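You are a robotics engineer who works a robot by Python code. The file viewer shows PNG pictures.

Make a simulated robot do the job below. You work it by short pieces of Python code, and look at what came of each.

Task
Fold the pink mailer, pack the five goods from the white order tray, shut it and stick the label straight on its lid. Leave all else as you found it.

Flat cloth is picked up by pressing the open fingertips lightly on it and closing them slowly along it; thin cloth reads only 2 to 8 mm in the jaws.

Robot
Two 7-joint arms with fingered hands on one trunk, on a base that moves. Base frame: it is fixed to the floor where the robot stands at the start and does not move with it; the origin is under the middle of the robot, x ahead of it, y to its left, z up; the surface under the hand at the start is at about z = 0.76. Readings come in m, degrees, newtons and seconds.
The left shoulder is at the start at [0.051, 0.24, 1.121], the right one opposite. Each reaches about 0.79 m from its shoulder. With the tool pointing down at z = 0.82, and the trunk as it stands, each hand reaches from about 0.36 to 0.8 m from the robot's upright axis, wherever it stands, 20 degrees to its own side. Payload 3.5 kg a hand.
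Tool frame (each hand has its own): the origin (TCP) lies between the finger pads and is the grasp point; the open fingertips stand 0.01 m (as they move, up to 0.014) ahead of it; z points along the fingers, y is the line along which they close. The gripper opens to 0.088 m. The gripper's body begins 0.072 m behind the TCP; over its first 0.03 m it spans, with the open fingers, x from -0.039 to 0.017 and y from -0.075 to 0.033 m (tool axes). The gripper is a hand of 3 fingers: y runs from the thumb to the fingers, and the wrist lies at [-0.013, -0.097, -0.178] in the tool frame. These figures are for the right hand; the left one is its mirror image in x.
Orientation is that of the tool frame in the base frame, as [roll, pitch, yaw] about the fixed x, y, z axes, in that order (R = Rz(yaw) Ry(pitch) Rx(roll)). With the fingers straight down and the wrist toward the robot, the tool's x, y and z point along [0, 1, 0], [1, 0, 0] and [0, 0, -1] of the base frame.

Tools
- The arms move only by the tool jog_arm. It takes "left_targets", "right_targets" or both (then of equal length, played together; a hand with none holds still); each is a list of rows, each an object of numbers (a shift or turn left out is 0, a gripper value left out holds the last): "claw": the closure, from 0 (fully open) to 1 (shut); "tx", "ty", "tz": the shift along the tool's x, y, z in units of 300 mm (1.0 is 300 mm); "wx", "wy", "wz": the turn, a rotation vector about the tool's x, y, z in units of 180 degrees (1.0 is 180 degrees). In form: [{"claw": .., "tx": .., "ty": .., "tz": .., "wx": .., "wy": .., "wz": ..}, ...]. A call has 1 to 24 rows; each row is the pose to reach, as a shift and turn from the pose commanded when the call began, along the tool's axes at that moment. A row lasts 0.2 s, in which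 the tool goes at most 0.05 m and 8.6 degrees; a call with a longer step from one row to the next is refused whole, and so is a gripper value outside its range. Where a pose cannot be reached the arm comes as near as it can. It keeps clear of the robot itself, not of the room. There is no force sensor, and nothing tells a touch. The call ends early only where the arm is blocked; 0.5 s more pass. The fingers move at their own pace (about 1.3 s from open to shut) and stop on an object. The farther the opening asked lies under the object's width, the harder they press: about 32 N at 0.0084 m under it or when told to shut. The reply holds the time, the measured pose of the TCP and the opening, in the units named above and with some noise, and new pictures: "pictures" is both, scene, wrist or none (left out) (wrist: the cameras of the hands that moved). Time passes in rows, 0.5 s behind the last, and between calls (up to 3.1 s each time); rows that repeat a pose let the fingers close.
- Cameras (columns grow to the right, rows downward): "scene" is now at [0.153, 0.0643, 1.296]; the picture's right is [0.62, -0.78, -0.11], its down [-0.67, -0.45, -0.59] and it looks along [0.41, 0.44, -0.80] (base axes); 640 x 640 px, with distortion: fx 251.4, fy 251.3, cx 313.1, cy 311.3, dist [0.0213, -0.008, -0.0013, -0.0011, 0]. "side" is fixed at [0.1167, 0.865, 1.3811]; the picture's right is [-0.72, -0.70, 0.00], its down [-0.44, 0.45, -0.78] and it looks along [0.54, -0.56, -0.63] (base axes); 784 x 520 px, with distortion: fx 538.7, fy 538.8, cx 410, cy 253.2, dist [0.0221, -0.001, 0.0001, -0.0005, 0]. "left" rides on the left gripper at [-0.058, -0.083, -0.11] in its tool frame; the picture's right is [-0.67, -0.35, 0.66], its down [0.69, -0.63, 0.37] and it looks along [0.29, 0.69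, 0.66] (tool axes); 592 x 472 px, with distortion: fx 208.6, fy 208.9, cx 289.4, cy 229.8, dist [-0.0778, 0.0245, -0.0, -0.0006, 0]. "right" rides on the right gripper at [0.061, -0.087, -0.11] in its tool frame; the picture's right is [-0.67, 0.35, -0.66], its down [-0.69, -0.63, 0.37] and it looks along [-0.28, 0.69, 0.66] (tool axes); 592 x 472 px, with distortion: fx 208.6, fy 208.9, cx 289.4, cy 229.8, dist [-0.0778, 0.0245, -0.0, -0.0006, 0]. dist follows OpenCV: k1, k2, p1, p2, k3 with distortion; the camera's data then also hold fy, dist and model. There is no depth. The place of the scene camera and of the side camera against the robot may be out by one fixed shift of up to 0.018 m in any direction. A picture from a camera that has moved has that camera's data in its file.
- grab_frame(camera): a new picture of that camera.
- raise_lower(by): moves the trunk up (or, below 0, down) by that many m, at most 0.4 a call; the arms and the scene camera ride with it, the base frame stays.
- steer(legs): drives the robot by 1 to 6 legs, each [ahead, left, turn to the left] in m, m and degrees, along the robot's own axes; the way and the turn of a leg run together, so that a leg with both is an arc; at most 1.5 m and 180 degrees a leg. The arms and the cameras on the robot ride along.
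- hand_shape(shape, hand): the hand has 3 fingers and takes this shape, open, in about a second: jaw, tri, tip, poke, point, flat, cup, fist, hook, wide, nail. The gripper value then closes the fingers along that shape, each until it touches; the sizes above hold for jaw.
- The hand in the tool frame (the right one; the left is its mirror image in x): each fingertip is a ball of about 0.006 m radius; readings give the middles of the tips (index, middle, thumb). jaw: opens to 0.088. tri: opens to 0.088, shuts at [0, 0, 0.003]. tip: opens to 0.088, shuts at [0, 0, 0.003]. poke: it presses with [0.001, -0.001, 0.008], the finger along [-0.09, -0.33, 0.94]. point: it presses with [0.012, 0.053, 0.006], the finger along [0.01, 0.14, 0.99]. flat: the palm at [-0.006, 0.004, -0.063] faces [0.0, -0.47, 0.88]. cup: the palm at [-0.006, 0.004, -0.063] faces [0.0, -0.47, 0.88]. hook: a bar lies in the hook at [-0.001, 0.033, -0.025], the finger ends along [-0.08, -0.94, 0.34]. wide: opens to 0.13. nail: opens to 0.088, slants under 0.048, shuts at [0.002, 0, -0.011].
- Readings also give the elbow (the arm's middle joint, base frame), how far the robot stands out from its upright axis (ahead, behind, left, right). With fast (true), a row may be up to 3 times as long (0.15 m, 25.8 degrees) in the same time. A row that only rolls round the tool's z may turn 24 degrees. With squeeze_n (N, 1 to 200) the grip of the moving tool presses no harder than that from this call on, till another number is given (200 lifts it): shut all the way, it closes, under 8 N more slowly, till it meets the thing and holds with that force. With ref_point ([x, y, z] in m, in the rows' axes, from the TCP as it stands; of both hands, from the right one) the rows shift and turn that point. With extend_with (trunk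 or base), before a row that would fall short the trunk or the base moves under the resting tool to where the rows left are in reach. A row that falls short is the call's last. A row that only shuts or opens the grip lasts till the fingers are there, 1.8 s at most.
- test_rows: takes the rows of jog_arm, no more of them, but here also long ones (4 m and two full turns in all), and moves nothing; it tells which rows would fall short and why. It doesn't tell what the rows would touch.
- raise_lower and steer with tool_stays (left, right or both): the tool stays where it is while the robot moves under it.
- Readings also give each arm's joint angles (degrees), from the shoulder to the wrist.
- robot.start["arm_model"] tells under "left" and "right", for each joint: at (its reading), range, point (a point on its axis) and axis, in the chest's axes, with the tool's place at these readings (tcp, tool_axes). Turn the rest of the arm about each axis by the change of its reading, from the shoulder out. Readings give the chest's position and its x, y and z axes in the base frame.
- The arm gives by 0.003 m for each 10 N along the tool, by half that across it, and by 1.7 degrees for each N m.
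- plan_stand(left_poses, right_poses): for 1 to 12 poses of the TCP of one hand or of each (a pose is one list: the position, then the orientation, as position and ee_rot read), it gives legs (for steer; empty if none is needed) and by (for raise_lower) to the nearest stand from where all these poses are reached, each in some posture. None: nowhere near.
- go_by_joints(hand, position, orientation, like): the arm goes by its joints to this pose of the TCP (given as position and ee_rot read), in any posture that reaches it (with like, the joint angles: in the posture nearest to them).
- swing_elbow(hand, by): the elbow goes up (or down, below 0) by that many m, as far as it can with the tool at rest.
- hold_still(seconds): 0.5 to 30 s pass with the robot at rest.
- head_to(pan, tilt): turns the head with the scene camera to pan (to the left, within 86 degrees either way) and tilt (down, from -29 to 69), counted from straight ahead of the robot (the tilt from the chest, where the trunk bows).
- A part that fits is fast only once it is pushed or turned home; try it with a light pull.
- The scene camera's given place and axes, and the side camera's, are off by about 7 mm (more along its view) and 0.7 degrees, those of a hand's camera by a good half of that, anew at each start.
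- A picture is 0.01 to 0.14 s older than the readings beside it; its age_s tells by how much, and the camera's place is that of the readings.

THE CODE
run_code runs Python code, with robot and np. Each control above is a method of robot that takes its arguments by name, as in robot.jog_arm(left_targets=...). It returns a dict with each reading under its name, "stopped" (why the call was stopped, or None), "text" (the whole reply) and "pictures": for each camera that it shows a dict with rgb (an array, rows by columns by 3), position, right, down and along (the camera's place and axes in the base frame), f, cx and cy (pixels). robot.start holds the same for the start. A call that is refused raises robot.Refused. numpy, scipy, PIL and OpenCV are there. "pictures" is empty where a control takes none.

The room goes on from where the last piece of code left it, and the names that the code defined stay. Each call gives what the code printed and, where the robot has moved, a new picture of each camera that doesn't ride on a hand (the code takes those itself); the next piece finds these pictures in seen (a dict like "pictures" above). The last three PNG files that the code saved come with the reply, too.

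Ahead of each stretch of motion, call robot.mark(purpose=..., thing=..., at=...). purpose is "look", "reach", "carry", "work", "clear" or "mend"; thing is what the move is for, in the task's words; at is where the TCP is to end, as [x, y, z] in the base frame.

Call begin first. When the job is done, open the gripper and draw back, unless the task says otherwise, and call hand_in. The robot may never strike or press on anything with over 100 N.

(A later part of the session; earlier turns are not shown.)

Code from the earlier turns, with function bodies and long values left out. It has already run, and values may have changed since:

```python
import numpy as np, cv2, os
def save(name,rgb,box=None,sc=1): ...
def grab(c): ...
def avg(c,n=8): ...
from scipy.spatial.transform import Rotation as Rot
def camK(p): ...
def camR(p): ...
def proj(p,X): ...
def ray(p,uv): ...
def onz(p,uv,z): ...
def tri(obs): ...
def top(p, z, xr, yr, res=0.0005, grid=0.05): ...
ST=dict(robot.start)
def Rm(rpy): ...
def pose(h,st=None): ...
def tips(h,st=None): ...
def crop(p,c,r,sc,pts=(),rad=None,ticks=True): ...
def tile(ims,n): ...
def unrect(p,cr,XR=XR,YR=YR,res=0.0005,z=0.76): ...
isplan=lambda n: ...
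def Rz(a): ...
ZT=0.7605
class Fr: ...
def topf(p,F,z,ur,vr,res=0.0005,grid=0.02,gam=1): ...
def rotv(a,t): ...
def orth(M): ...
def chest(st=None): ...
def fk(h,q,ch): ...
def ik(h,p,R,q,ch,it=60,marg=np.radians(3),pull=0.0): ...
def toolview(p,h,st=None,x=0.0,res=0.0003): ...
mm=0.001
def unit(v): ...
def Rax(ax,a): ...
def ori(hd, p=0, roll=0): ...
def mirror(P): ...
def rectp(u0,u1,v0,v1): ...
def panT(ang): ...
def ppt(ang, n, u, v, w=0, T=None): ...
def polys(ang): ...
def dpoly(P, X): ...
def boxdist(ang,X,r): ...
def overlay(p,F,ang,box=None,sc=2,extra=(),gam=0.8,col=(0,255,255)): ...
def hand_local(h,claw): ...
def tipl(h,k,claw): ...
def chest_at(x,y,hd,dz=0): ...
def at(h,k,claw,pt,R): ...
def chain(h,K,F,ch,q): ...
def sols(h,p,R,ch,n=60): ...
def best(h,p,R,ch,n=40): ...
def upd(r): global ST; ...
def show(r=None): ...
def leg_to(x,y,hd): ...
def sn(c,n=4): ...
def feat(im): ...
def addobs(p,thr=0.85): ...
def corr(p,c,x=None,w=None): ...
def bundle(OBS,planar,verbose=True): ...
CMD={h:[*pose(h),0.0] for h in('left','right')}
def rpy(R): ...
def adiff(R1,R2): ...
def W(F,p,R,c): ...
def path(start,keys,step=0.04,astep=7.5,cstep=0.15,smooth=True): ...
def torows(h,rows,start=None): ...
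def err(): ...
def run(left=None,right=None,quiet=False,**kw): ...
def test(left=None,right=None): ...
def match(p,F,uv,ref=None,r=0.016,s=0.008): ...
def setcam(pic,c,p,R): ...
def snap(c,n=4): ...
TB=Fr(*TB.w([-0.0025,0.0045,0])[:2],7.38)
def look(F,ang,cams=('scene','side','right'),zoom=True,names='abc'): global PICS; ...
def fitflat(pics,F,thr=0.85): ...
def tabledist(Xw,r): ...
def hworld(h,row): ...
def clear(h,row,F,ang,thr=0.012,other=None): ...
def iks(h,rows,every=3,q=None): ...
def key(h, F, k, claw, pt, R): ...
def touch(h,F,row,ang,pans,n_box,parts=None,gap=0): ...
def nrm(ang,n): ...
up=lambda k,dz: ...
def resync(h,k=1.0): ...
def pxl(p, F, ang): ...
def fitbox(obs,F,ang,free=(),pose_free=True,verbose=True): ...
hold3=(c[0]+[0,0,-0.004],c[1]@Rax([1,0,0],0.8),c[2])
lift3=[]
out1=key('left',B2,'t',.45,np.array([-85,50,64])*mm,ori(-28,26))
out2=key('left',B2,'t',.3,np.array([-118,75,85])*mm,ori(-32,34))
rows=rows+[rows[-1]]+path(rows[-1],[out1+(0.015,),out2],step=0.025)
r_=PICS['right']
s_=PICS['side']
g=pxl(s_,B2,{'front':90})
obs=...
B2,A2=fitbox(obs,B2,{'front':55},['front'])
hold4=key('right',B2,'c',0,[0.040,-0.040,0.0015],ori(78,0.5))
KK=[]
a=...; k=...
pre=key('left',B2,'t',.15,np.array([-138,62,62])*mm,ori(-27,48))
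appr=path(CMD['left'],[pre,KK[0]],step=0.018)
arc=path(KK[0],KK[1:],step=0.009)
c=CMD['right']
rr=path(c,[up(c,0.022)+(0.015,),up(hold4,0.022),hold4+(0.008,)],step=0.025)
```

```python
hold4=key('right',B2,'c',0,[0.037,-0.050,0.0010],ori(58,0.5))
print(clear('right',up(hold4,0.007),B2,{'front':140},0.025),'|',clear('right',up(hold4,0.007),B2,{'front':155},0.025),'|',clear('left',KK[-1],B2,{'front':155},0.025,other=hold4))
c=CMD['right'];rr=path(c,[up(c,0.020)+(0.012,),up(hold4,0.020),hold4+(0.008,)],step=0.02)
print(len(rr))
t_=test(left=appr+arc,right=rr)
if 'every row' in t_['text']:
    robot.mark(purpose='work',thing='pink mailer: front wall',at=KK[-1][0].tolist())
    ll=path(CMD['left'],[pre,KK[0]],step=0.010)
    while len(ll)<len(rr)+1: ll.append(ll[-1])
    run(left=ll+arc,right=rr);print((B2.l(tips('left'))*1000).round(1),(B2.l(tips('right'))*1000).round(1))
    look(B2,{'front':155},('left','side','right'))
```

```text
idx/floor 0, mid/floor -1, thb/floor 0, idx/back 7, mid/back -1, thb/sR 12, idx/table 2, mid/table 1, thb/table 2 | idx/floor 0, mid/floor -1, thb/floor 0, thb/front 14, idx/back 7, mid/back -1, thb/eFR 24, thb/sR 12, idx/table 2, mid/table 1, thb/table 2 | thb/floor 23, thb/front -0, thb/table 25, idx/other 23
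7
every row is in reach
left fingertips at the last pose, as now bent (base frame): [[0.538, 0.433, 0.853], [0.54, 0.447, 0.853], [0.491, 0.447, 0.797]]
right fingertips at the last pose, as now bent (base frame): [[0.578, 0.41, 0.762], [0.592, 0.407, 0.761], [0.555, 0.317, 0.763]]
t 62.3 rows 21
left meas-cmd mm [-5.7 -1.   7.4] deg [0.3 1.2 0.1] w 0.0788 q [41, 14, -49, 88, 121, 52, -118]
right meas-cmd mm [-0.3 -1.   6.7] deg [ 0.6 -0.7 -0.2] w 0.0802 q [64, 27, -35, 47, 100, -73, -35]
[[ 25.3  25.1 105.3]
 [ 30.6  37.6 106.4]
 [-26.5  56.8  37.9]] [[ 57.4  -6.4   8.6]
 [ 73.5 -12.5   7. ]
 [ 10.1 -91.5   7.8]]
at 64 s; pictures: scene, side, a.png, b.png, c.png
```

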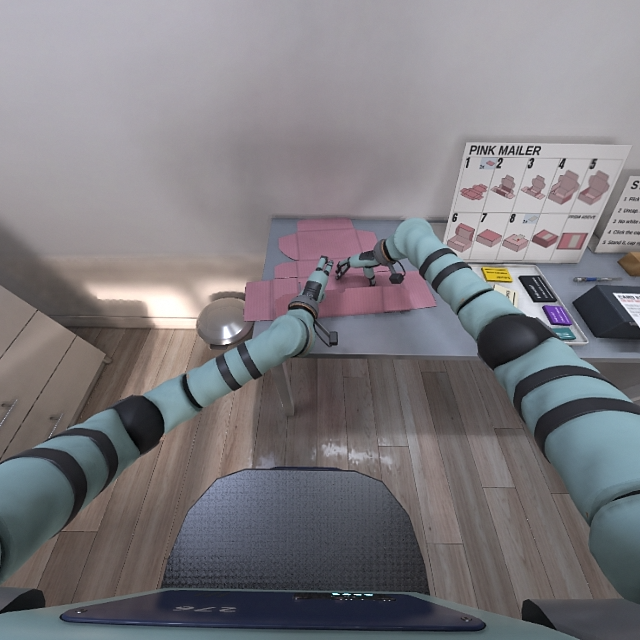

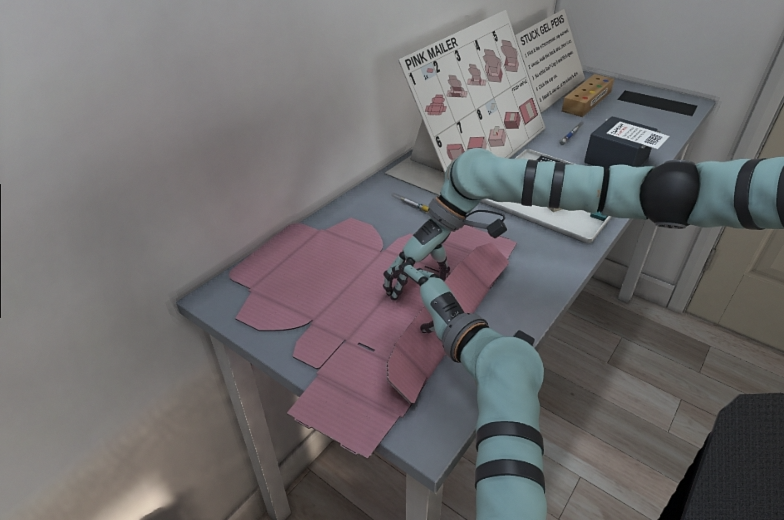

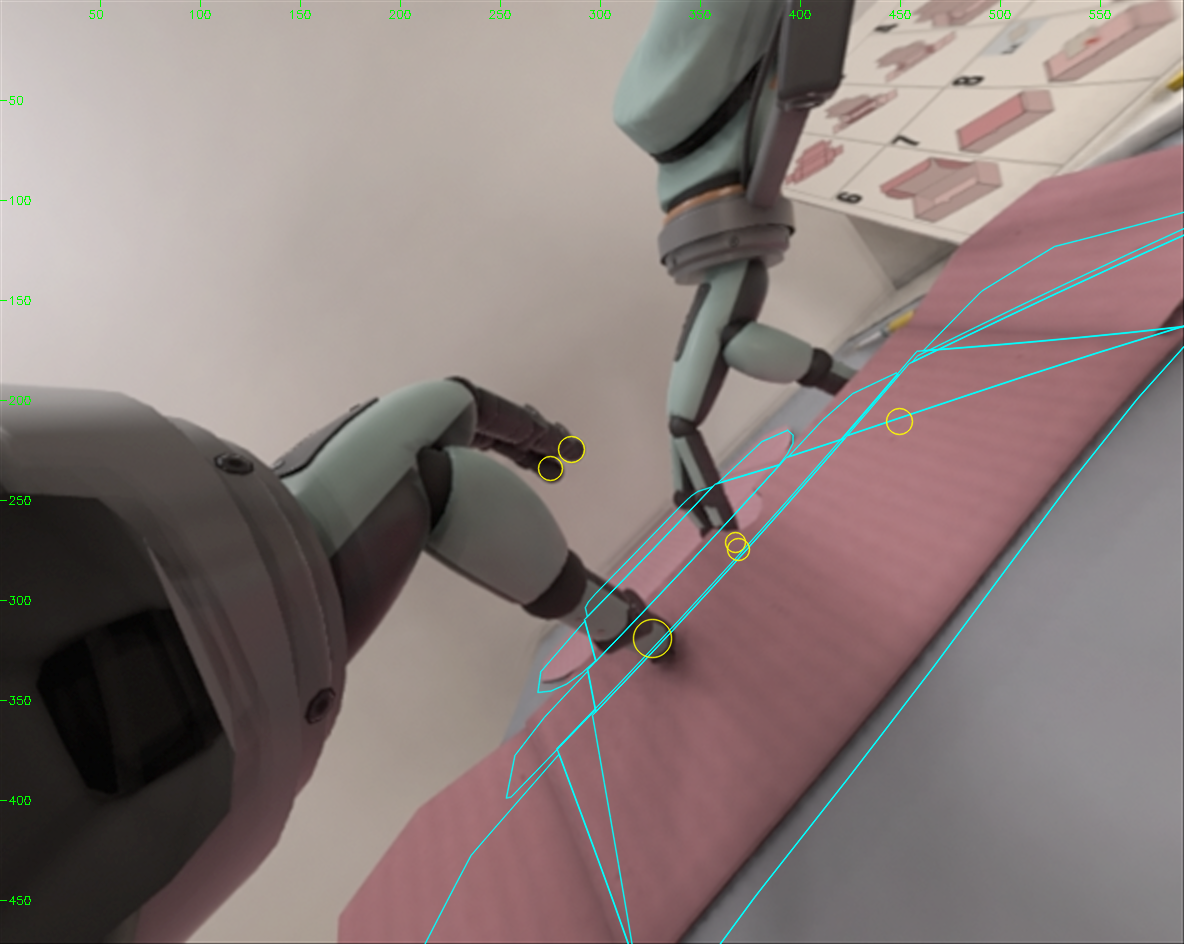

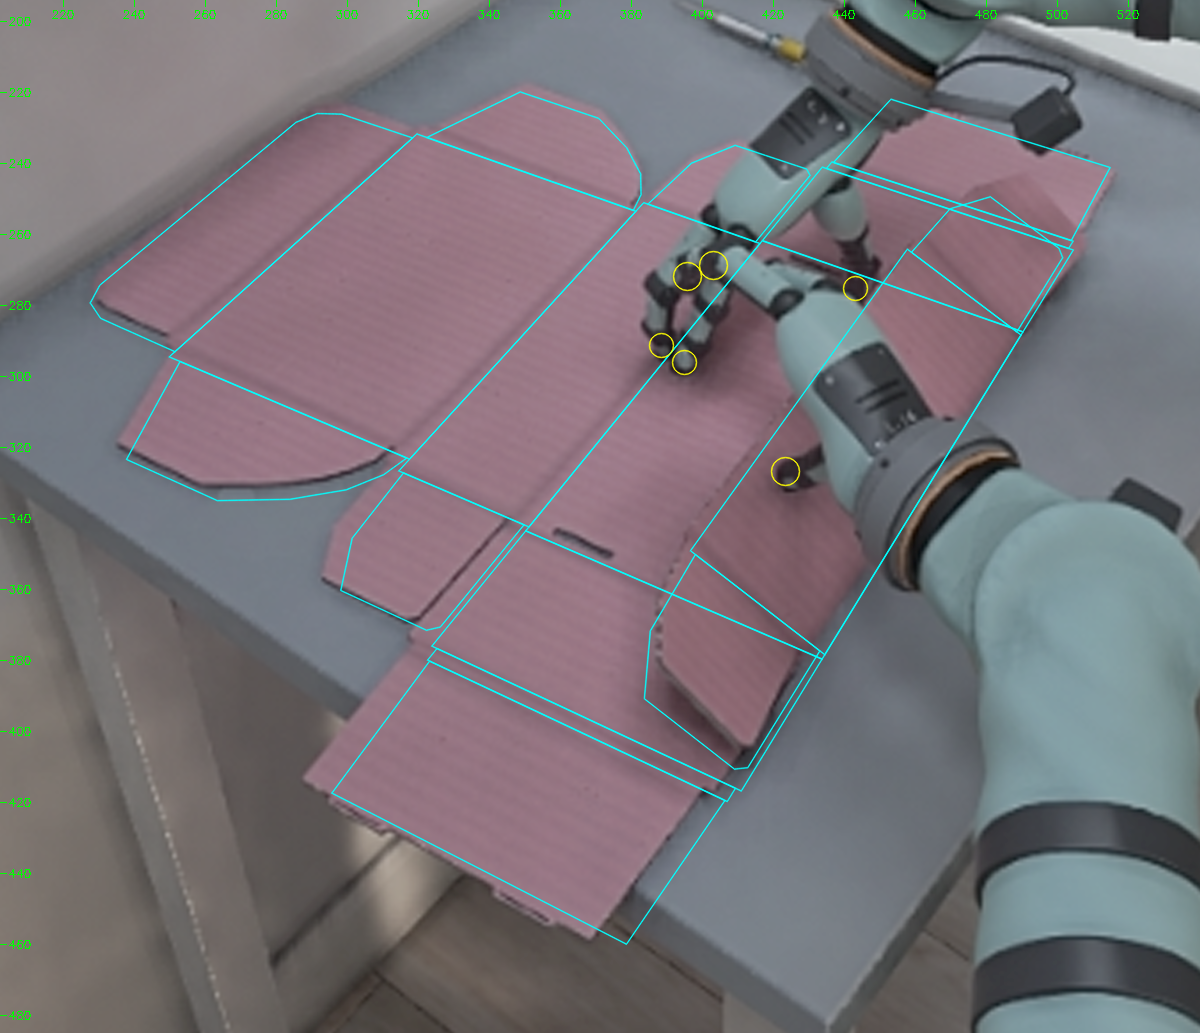

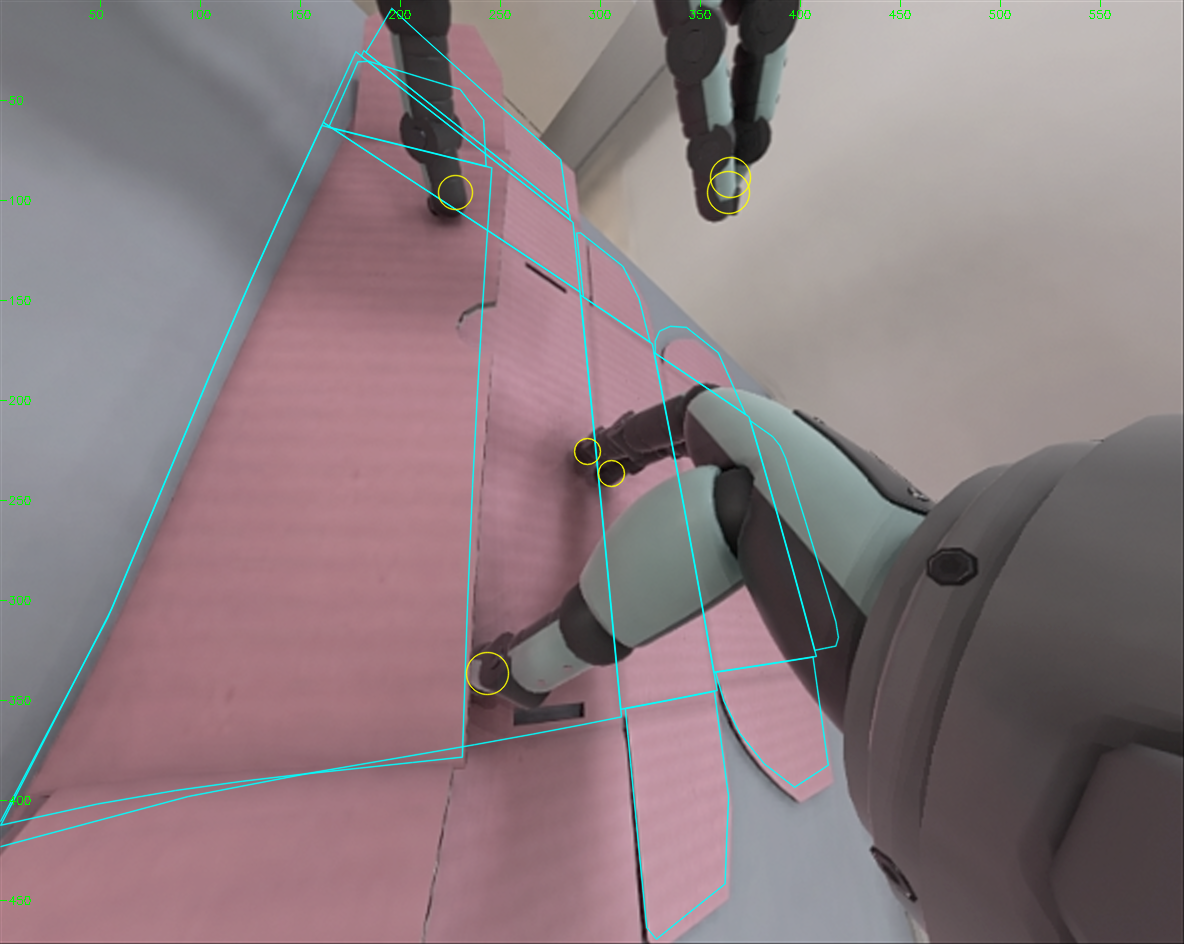

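```python
r_=PICS['right'];s_=PICS['side'];l_=PICS['left'];g=pxl(s_,B2,{'front':155})
obs=[(r_,(464/2,768/2),'front',(-138.5,-107,-1)),(r_,(508/2,152/2),'front',(-138.5,107,-1)),(r_,(497/2,303/2),'front',(-138.5,11,-1)),(r_,(548/2,713/2),'floor',(37.5,-104,1)),(r_,(546/2,278/2),'floor',(37.5,104,1)),
(l_,(913/2,328/2),'front',(-138.5,-107,-1)),(l_,(526/2,722/2),'front',(-138.5,107,-1)),(l_,(1041/2,181/2),'eFR',(-120,-173,-1)),(l_,(338/2,916/2),'eFL',(-120,173,-1)),
(s_,g(583,543),'floor',(37.5,104,1)),(s_,g(303,779),'iL',(64,252,1)),(s_,g(594,938),'iL',(-64,252,1)),(s_,g(527,84),'wR',(248,-158.5,1)),(s_,g(117,446),'wL',(248,158.5,1))]
B3,A3=fitbox(obs,B2,{'front':147},['front','eFL','eFR'])
o1=key('left',B3,'t',.1,np.array([-52,57,60])*mm,ori(-23,50))
o2=key('left',B3,'t',.1,np.array([-85,62,68])*mm,ori(-23,50))
o3=key('left',B3,'t',.1,np.array([-120,80,85])*mm,ori(-25,50))
rows=path(CMD['left'],[o1,o2,o3],step=0.018)
robot.mark(purpose='clear',thing='pink mailer: front wall',at=o3[0].tolist())
run(left=rows);print((B3.l(tips('left'))*1000).round(1))
look(B3,{'front':80},('left','side','right'))
```

```text
pose [ 178.4 -220.8] 6.82 {'front': 145.3, 'eFL': -21.6, 'eFR': -17.1} res [1.9, 1.7, 1.2, 3.8, 1.1, 3.2, 4.1, 5.2, 0.3, 0.7, 1.8, 1.8, 0.1, 1.7]
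t 66.8 rows 7
left meas-cmd mm [2.3 1.  1.3] deg [ 0.2 -0.1 -0. ] w 0.0791 q [32, 19, -52, 114, 121, 64, -134]
right meas-cmd mm [0.4 0.6 7.3] deg [ 0.7 -0.3 -0.2] w 0.0777 q [63, 27, -35, 48, 100, -73, -34]
[[ -64.7   50.1  154.3]
 [ -59.3   62.6  155.5]
 [-117.4   79.9   85.2]]
at 69 s; pictures: scene, side, a.png, b.png, c.png
```

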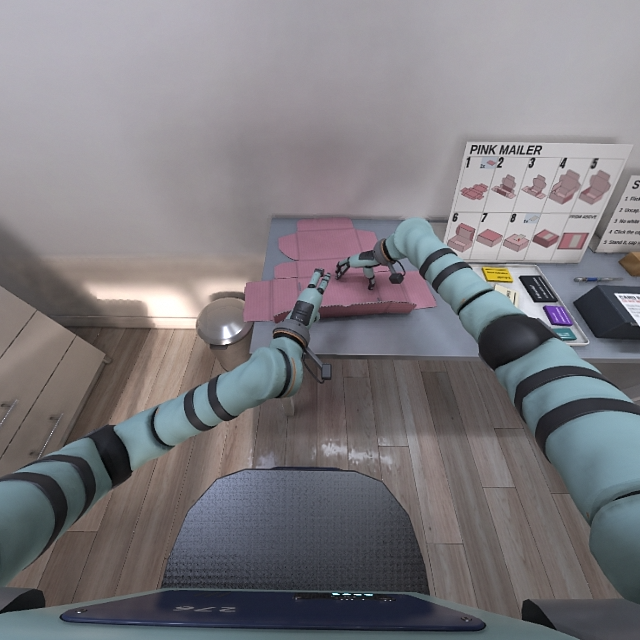

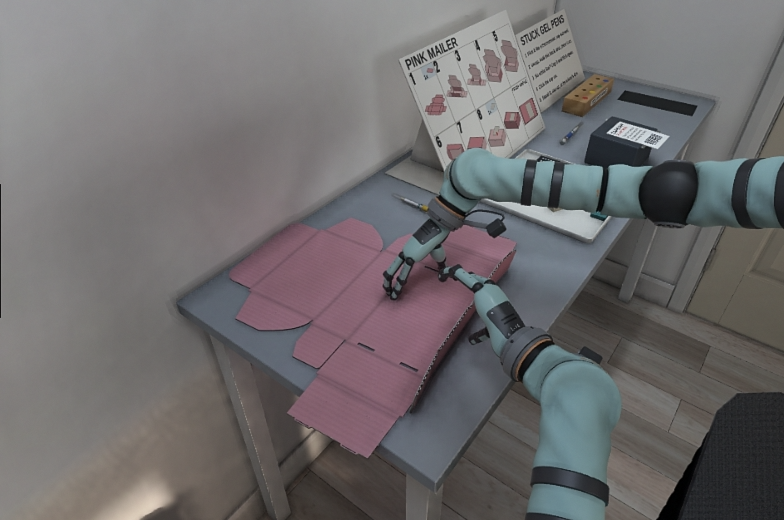

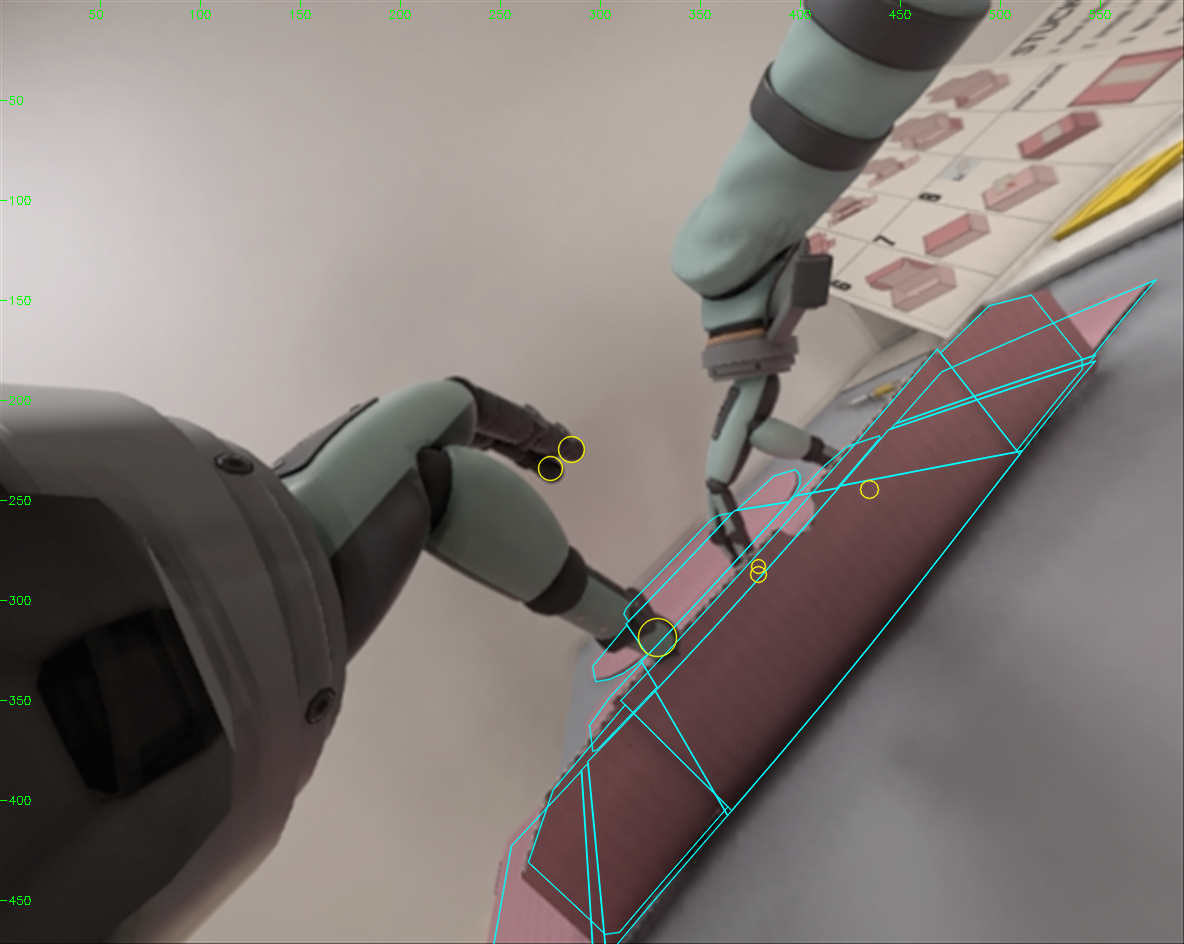

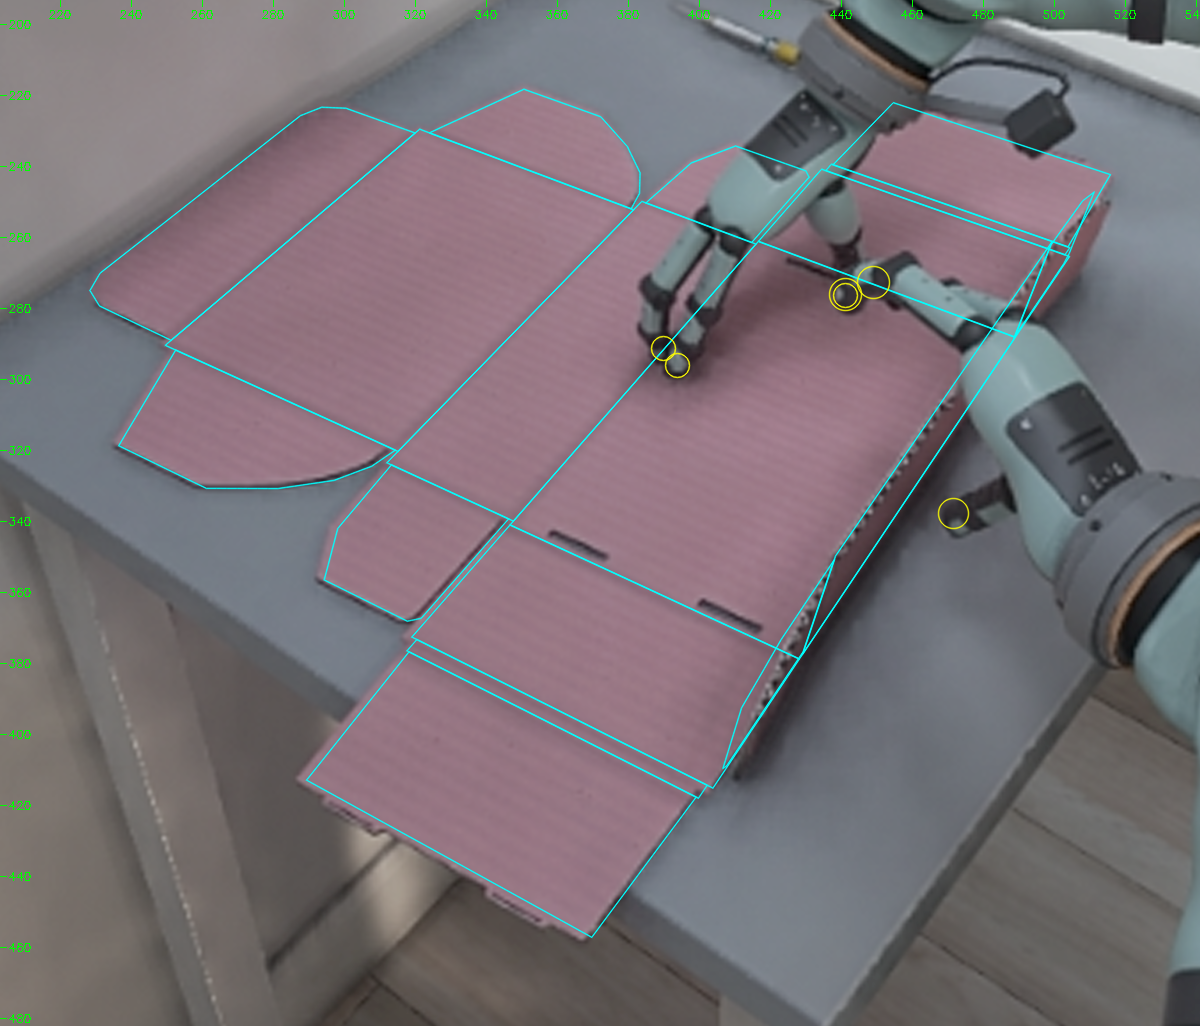

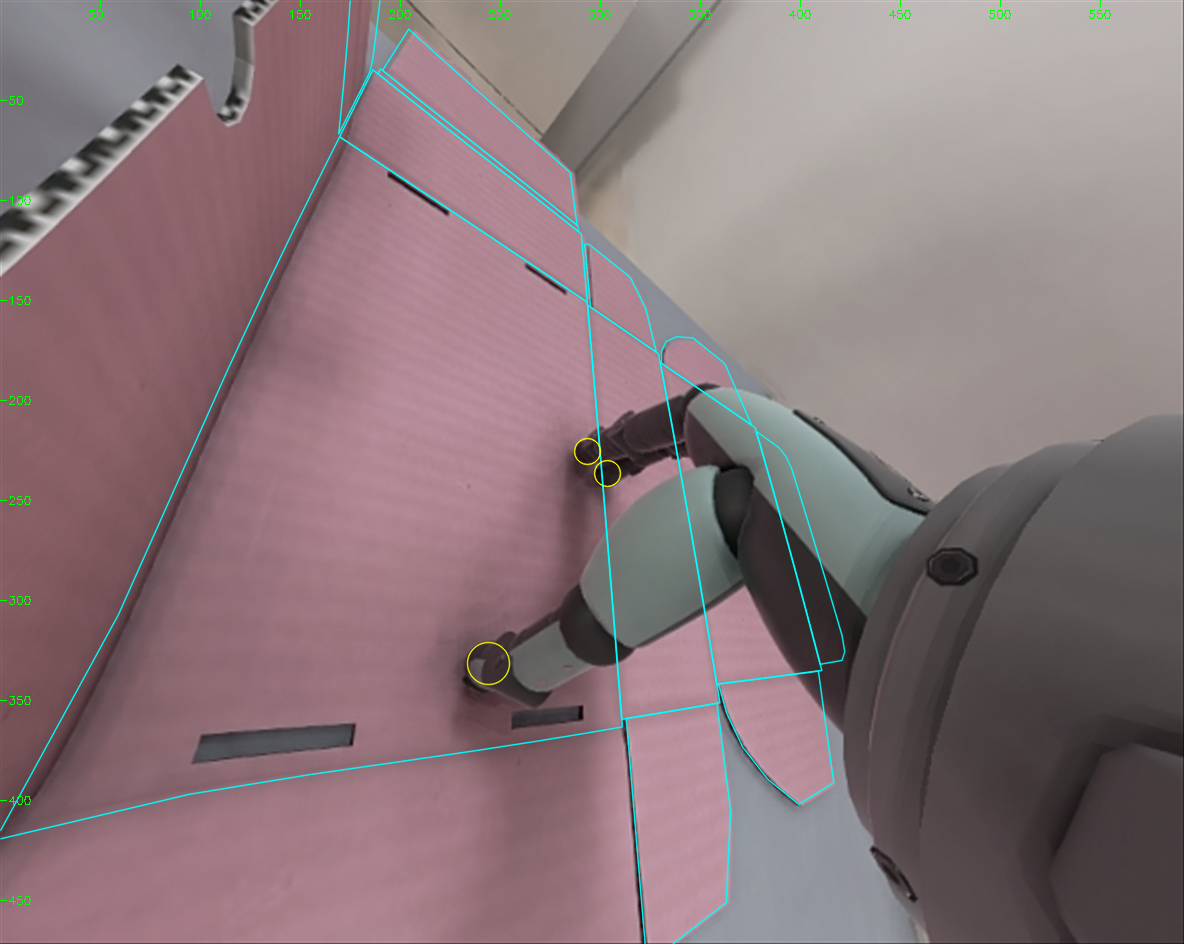

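```python
r_=PICS['right'];s_=PICS['side'];l_=PICS['left'];g=pxl(s_,B3,{'front':80})
obs=[(r_,(201/2,81/2),'front',(-138.5,-11,1)),(r_,(178/2,66/2),'front',(-138.5,-11,-1)),(r_,(548/2,716/2),'floor',(37.5,-104,1)),(r_,(274/2,743/2),'floor',(-37.5,-104,1)),(r_,(546/2,279/2),'floor',(37.5,104,1)),(r_,(418/2,193/2),'floor',(-37.5,104,1)),
(l_,(1046/2,290/2),'eFR',(-120,-173,-1)),(l_,(522/2,876/2),'eFL',(-120,173,-1)),(l_,(618/2,708/2),'front',(-138.5,107,-1)),(l_,(937/2,352/2),'front',(-138.5,-107,-1)),(l_,(1156/2,281/2),'iR',(-64,-252,1)),
(s_,g(578,544),'floor',(37.5,104,1)),(s_,g(730,614),'floor',(-37.5,104,1)),(s_,g(298,779),'iL',(64,252,1)),(s_,g(586,939),'iL',(-64,252,1)),(s_,g(523,89),'wR',(248,-158.5,1)),(s_,g(116,446),'wL',(248,158.5,1)),(s_,g(1110,201),'eFR',(-120,-173))]
B3,A3=fitbox(obs,B3,{'front':79},['front','eFL','eFR'])
print(np.linalg.norm(onz(r_,(201/2,81/2),ZT+0.067)-onz(r_,(178/2,66/2),ZT+0.067))*1000)
look(B3,A3,('left','scene','right'))
```

```text
pose [ 178.4 -219.7] 6.51 {'front': 80.1, 'eFL': -4.0, 'eFR': -4.5} res [3.1, 2.1, 1.7, 2.1, 0.8, 1.0, 0.5, 2.1, 2.3, 1.2, 1.4, 0.2, 0.6, 1.0, 0.7, 0.5, 1.0, 1.8]
2.4350629056648736
at 73 s; pictures: a.png, b.png, c.png
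```

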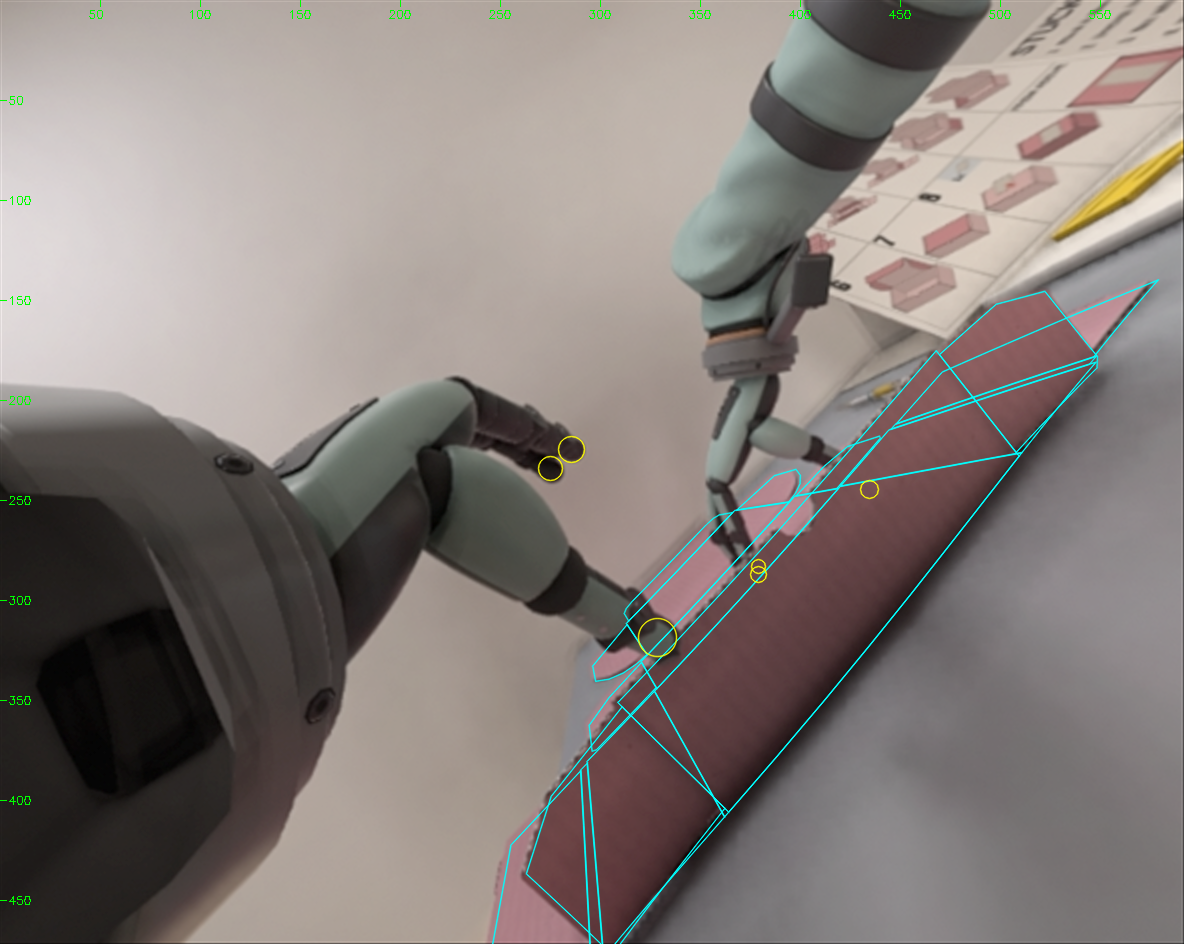

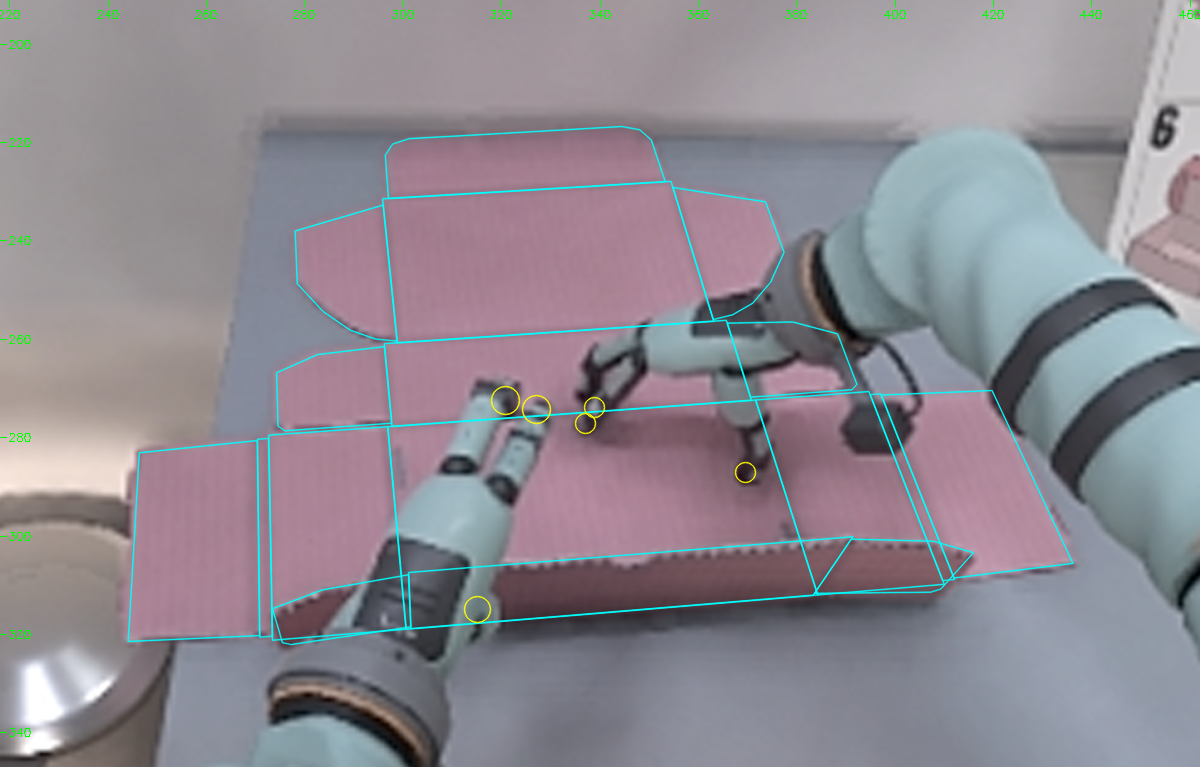

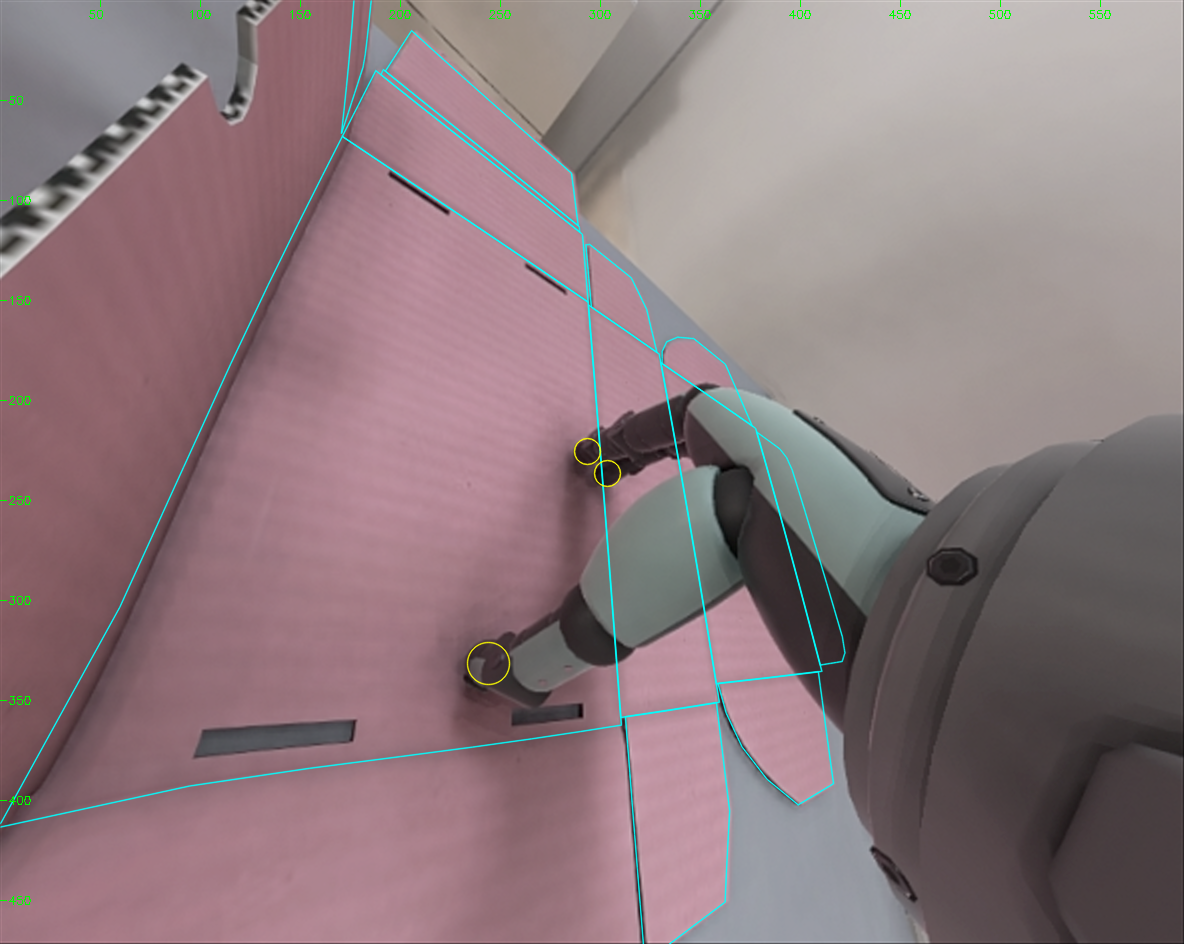

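```python
def Rzy(z,y):
    z=unit(z);y=unit(np.array(y,float)-np.dot(y,z)*z);return np.array([np.cross(y,z),y,z]).T
def fork(phi,hd,tilt,s=1):
    z=Rz(hd)@np.array([np.cos(np.radians(tilt)),0,-np.sin(np.radians(tilt))])
    return Rzy(z,[np.sin(np.radians(phi)),0,-np.cos(np.radians(phi))])
BT=Fr(*TB.w([0.095,-0.126,0])[:2],TB.a)
o=TB.w([-0.371,-0.13,0]);chT=chest_at(o[0],o[1],7.2)
def backkeys(F,spec):
    out=[]
    for th,ld,u_,v_,phi,hd,tl,cl in spec:
        a={'front':80,'back':th,'lid':ld};R=fork(phi,hd,tl)
        k=key('left',F,'f',cl,ppt(a,'lid',u_,v_,-7),R)
        k2=touch('left',F,k,a,['lid','wL'],nrm(a,'lid'),['idx','mid'])
        X,r,nm=hworld('left',k2)
        print(th,((k2[0]-k[0])*1000).round(0),clear('left',k2,F,a,0.012));out.append(k2)
    return out
spec=[(0,0,188,140,0,-62,5,.45),(10,3,186,135,8,-64,6,.5),(22,6,178,122,18,-68,7,.5),(40,9,168,110,35,-75,8,.5),(60,12,163,104,52,-82,10,.5),(85,15,162,102,72,-88,12,.5),(105,17,162,102,88,-90,14,.45),(125,18,162,102,100,-90,15,.4),(142,19,162,102,112,-90,15,.35)]
KB=backkeys(BT,spec)
def chainw(h,K,ch,q,verbose=True):
    out=[];p0,R0_,_,_=fk(h,q,ch)
    for k in K:
        p,R=k[0],k[1];rv=Rot.from_matrix(R@R0_.T).as_rotvec()
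        for t in np.linspace(0,1,10)[1:]:
            q,e=ik(h,p0+(p-p0)*t,Rot.from_rotvec(rv*t).as_matrix()@R0_,q,ch,it=15)
        if verbose: print('  ',round(e*1000,1),np.degrees(q).round().astype(int).tolist())
        p0,R0_=p,R
    return q
later=[key('left',BT,'f',.3,np.array(p)*mm,R) for p,R in [((90,168,25),ori(-20,10)),((15,110,20),ori(-15,15)),((52,55,20),ori(-10,25)),((-90,165,20),ori(-30,5)),((-55,55,20),ori(-15,0)),((0,235,-10),ori(-85,60)),((0,100,95),ori(-88,55)),((0,95,25),ori(-90,0))]]
bs=best('left',KB[0][0],KB[0][1],chT,80)
for sgn in bs:
    print('branch',sgn,bs[sgn][1].round());q=chainw('left',KB,chT,np.radians(bs[sgn][1]));print();chainw('left',later,chT,q)
```

```text
0 [ 0.  0. -0.] idx/wL -0, mid/wL 0, idx/table 12, mid/table 4
10 [ 0.  0. -0.] idx/wL -0, mid/wL 0, mid/table 10
22 [ 1.  0. -2.] idx/wL -0, mid/wL 2
40 [ 4.  1. -4.] idx/lid 11, mid/lid 8, idx/wL -0, mid/wL 4
60 [ 4.  1. -1.] idx/lid 7, mid/lid 4, idx/wL -0, mid/wL 2, palm/wL 5
85 [3. 0. 0.] mid/back 11, idx/lid 6, mid/lid 1, idx/wL 6, mid/wL -0, palm/wL 1
105 [3. 0. 2.] mid/back 12, idx/lid 7, mid/lid 1, idx/wL 7, mid/wL -0, palm/wL 4, thb/wL 9
125 [3. 0. 4.] mid/back 12, idx/lid 9, mid/lid 1, idx/wL 9, mid/wL -0, palm/wL 10, thb/wL 1
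142 [2. 0. 5.] thb/front 4, mid/back 12, idx/lid 10, mid/lid 1, thb/eFL 3, idx/wL 10, mid/wL -0, thb/wL -4
branch -1.0 [ 51.  36. -36.  60. 107. -60. 138.]
   0.0 [51, 36, -36, 60, 107, -60, 138]
   0.0 [50, 39, -37, 68, 101, -57, 139]
   0.0 [48, 42, -38, 78, 93, -54, 139]
   0.0 [43, 45, -37, 90, 81, -47, 129]
   0.1 [38, 48, -36, 99, 76, -39, 112]
   0.0 [31, 52, -37, 105, 79, -23, 82]
   0.1 [24, 52, -35, 108, 102, -14, 37]
   0.0 [11, 39, -21, 107, 116, -28, 7]
   0.0 [5, 27, -13, 101, 128, -44, -16]

   0.0 [28, 43, -29, 111, 45, -68, 47]
   0.0 [16, 32, -34, 125, 22, -78, 60]
   0.0 [19, 20, -39, 114, -2, -70, 66]
   0.0 [6, 57, -30, 141, 41, -70, 52]
   0.0 [21, 23, -42, 131, 39, -114, 77]
   1.2 [49, 34, -87, 11, -33, 138, -8]
   0.0 [57, 60, -81, 81, -6, 70, 27]
   0.0 [102, 55, -125, 99, -24, 25, 84]
branch 1.0 [  51.   37.  -37.   60. -103.   59.  -74.]
   0.0 [51, 37, -37, 60, -103, 59, -74]
   0.0 [51, 40, -39, 68, -108, 56, -71]
   0.0 [49, 43, -40, 78, -114, 52, -68]
   0.1 [45, 47, -41, 90, -121, 44, -73]
   0.1 [40, 51, -41, 99, -122, 34, -84]
   0.0 [35, 57, -44, 106, -113, 16, -101]
   0.0 [40, 64, -60, 109, -106, -8, -107]
   0.1 [37, 65, -64, 108, -113, -22, -108]
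   0.0 [35, 62, -69, 103, -120, -36, -106]

   21.1 [36, 56, -41, 110, -161, 59, -158]
   79.8 [14, 47, -25, 120, -161, 60, -167]
   92.6 [19, 32, -29, 107, -161, 38, -169]
   23.2 [6, 62, -27, 137, -161, 61, -169]
   35.9 [127, 18, -141, 127, -161, 58, -45]
   1.2 [48, 34, -76, 11, -119, -138, -82]
   0.0 [61, 60, -88, 81, -141, -71, -118]
   0.0 [110, 49, -137, 98, -161, -24, -109]
at 73 s; pictures: none, as the robot has not moved
```

```python
resync('left')
Rpin=ori(0,10);ppin=ppt(A3,'front',-70.5-40,-22,0)
pin=lambda F,c,dz=0:(F.w(ppin+[0,0,dz]-Rpin@tipl('right','c',1)),F.R@Rpin,c)
c=CMD['right']
hi1=key('right',B3,'c',.2,np.array([10,-50,75])*mm,ori(48,2))
hi2=key('right',B3,'c',.35,np.array([-60,-30,100])*mm,ori(15,8))
rr=path(c,[up(c,0.02)+(0.02,),hi1,hi2,pin(B3,.5,0.03),pin(B3,.55)+(0.015,)],step=0.035)
print([clear('right',k,B3,A3,0.012) for k in rr[1:]])
Lfree=(TB.w([0.13,0.09,0.16]),TB.R@fork(75,-55,15),0.45)
lv=(TB.w([0.07,-0.03,0.18]),TB.R@ori(-40,55,-20),0.3)
ll=path(CMD['left'],[lv,Lfree]);print(len(ll),len(rr))
print([clear('left',k,B3,A3,0.03,other=rr[min(i,len(rr)-1)]) for i,k in enumerate(ll)])
Lpre=(TB.w([0.22,0.05,0.03]),KB[0][1],0.45)
test(left=ll+path(Lfree,[Lpre]),right=rr)
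iks('left',ll+path(Lfree,[Lpre]))
```

```text
['', '', '', '', '', '', '', '', '', '', '']
14 12
['', '', '', '', '', '', '', '', '', '', '', '', '', '']
every row is in reach
left fingertips at the last pose, as now bent (base frame): [[0.533, 0.677, 0.744], [0.521, 0.669, 0.744], [0.533, 0.669, 0.835]]
right fingertips at the last pose, as now bent (base frame): [[0.501, 0.379, 0.811], [0.505, 0.365, 0.81], [0.411, 0.352, 0.795]]
  ik 0 0.0 [31, 29, -48, 122, 130, 60, -129]
  ik 3 0.0 [22, 50, -33, 130, 150, 38, -106]
  ik 6 0.0 [15, 52, -23, 129, 161, 35, -92]
  ik 9 0.0 [16, 61, -24, 126, 161, 37, -62]
  ik 12 0.1 [26, 70, -36, 122, 161, 38, -31]
  ik 15 0.0 [61, 78, -78, 115, 161, 36, 10]
  ik 18 0.0 [88, 71, -111, 103, 161, 20, 52]
  ik 21 0.1 [84, 63, -108, 87, 161, -5, 83]
  ik 24 0.1 [71, 53, -88, 63, 161, -36, 107]
at 75 s; pictures: scene, side
```

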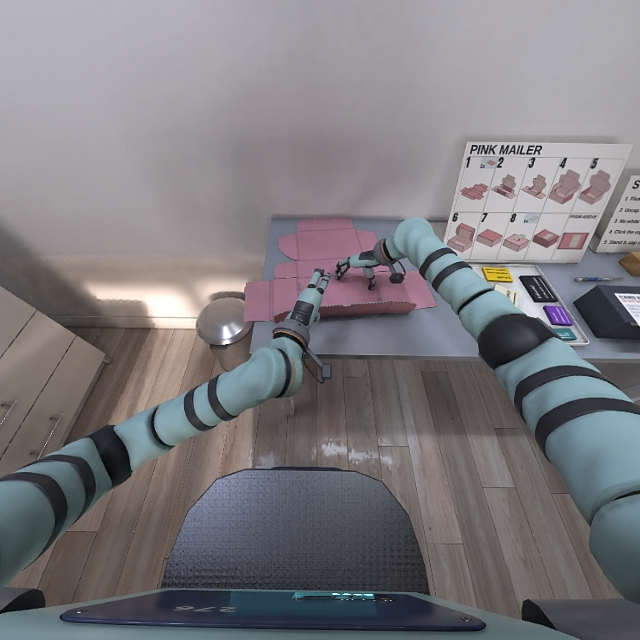

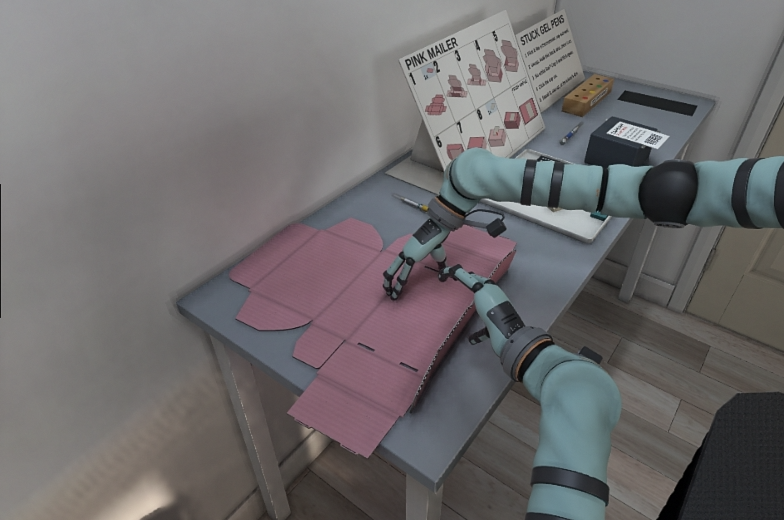

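```python
robot.mark(purpose='reach',thing='pink mailer: front wall as a handle',at=pin(B3,.55)[0].tolist())
run(left=ll,right=rr);print((B3.l(tips('right'))*1000).round(1),ST['right_fingertips'],ST['left_fingertips'])
look(B3,A3,('left','side','right'))
```

```text
t 78.7 rows 14
left meas-cmd mm [-2.9 -0.9 -1.9] deg [-0.1  0.2  0.2] w 0.0492 q [29, 71, -38, 121, 164, 40, -26]
right meas-cmd mm [ 0.3 -2.4  0.5] deg [ 0.  -0.1  0. ] w 0.0387 q [41, 37, -43, 113, 38, -90, 82]
[[ -51.4  -18.4   45.7]
 [ -51.9  -32.8   45.6]
 [-103.1  -23.4   38.1]] [[0.005, 0.0262, 0.0028], [-0.0094, 0.0257, 0.0029], [0.0, -0.026, 0.0013]] [[-0.0054, 0.0304, 0.0028], [0.0087, 0.0295, 0.0027], [-0.0001, -0.0307, 0.004]]
at 79 s; pictures: scene, side, a.png, b.png, c.png
```

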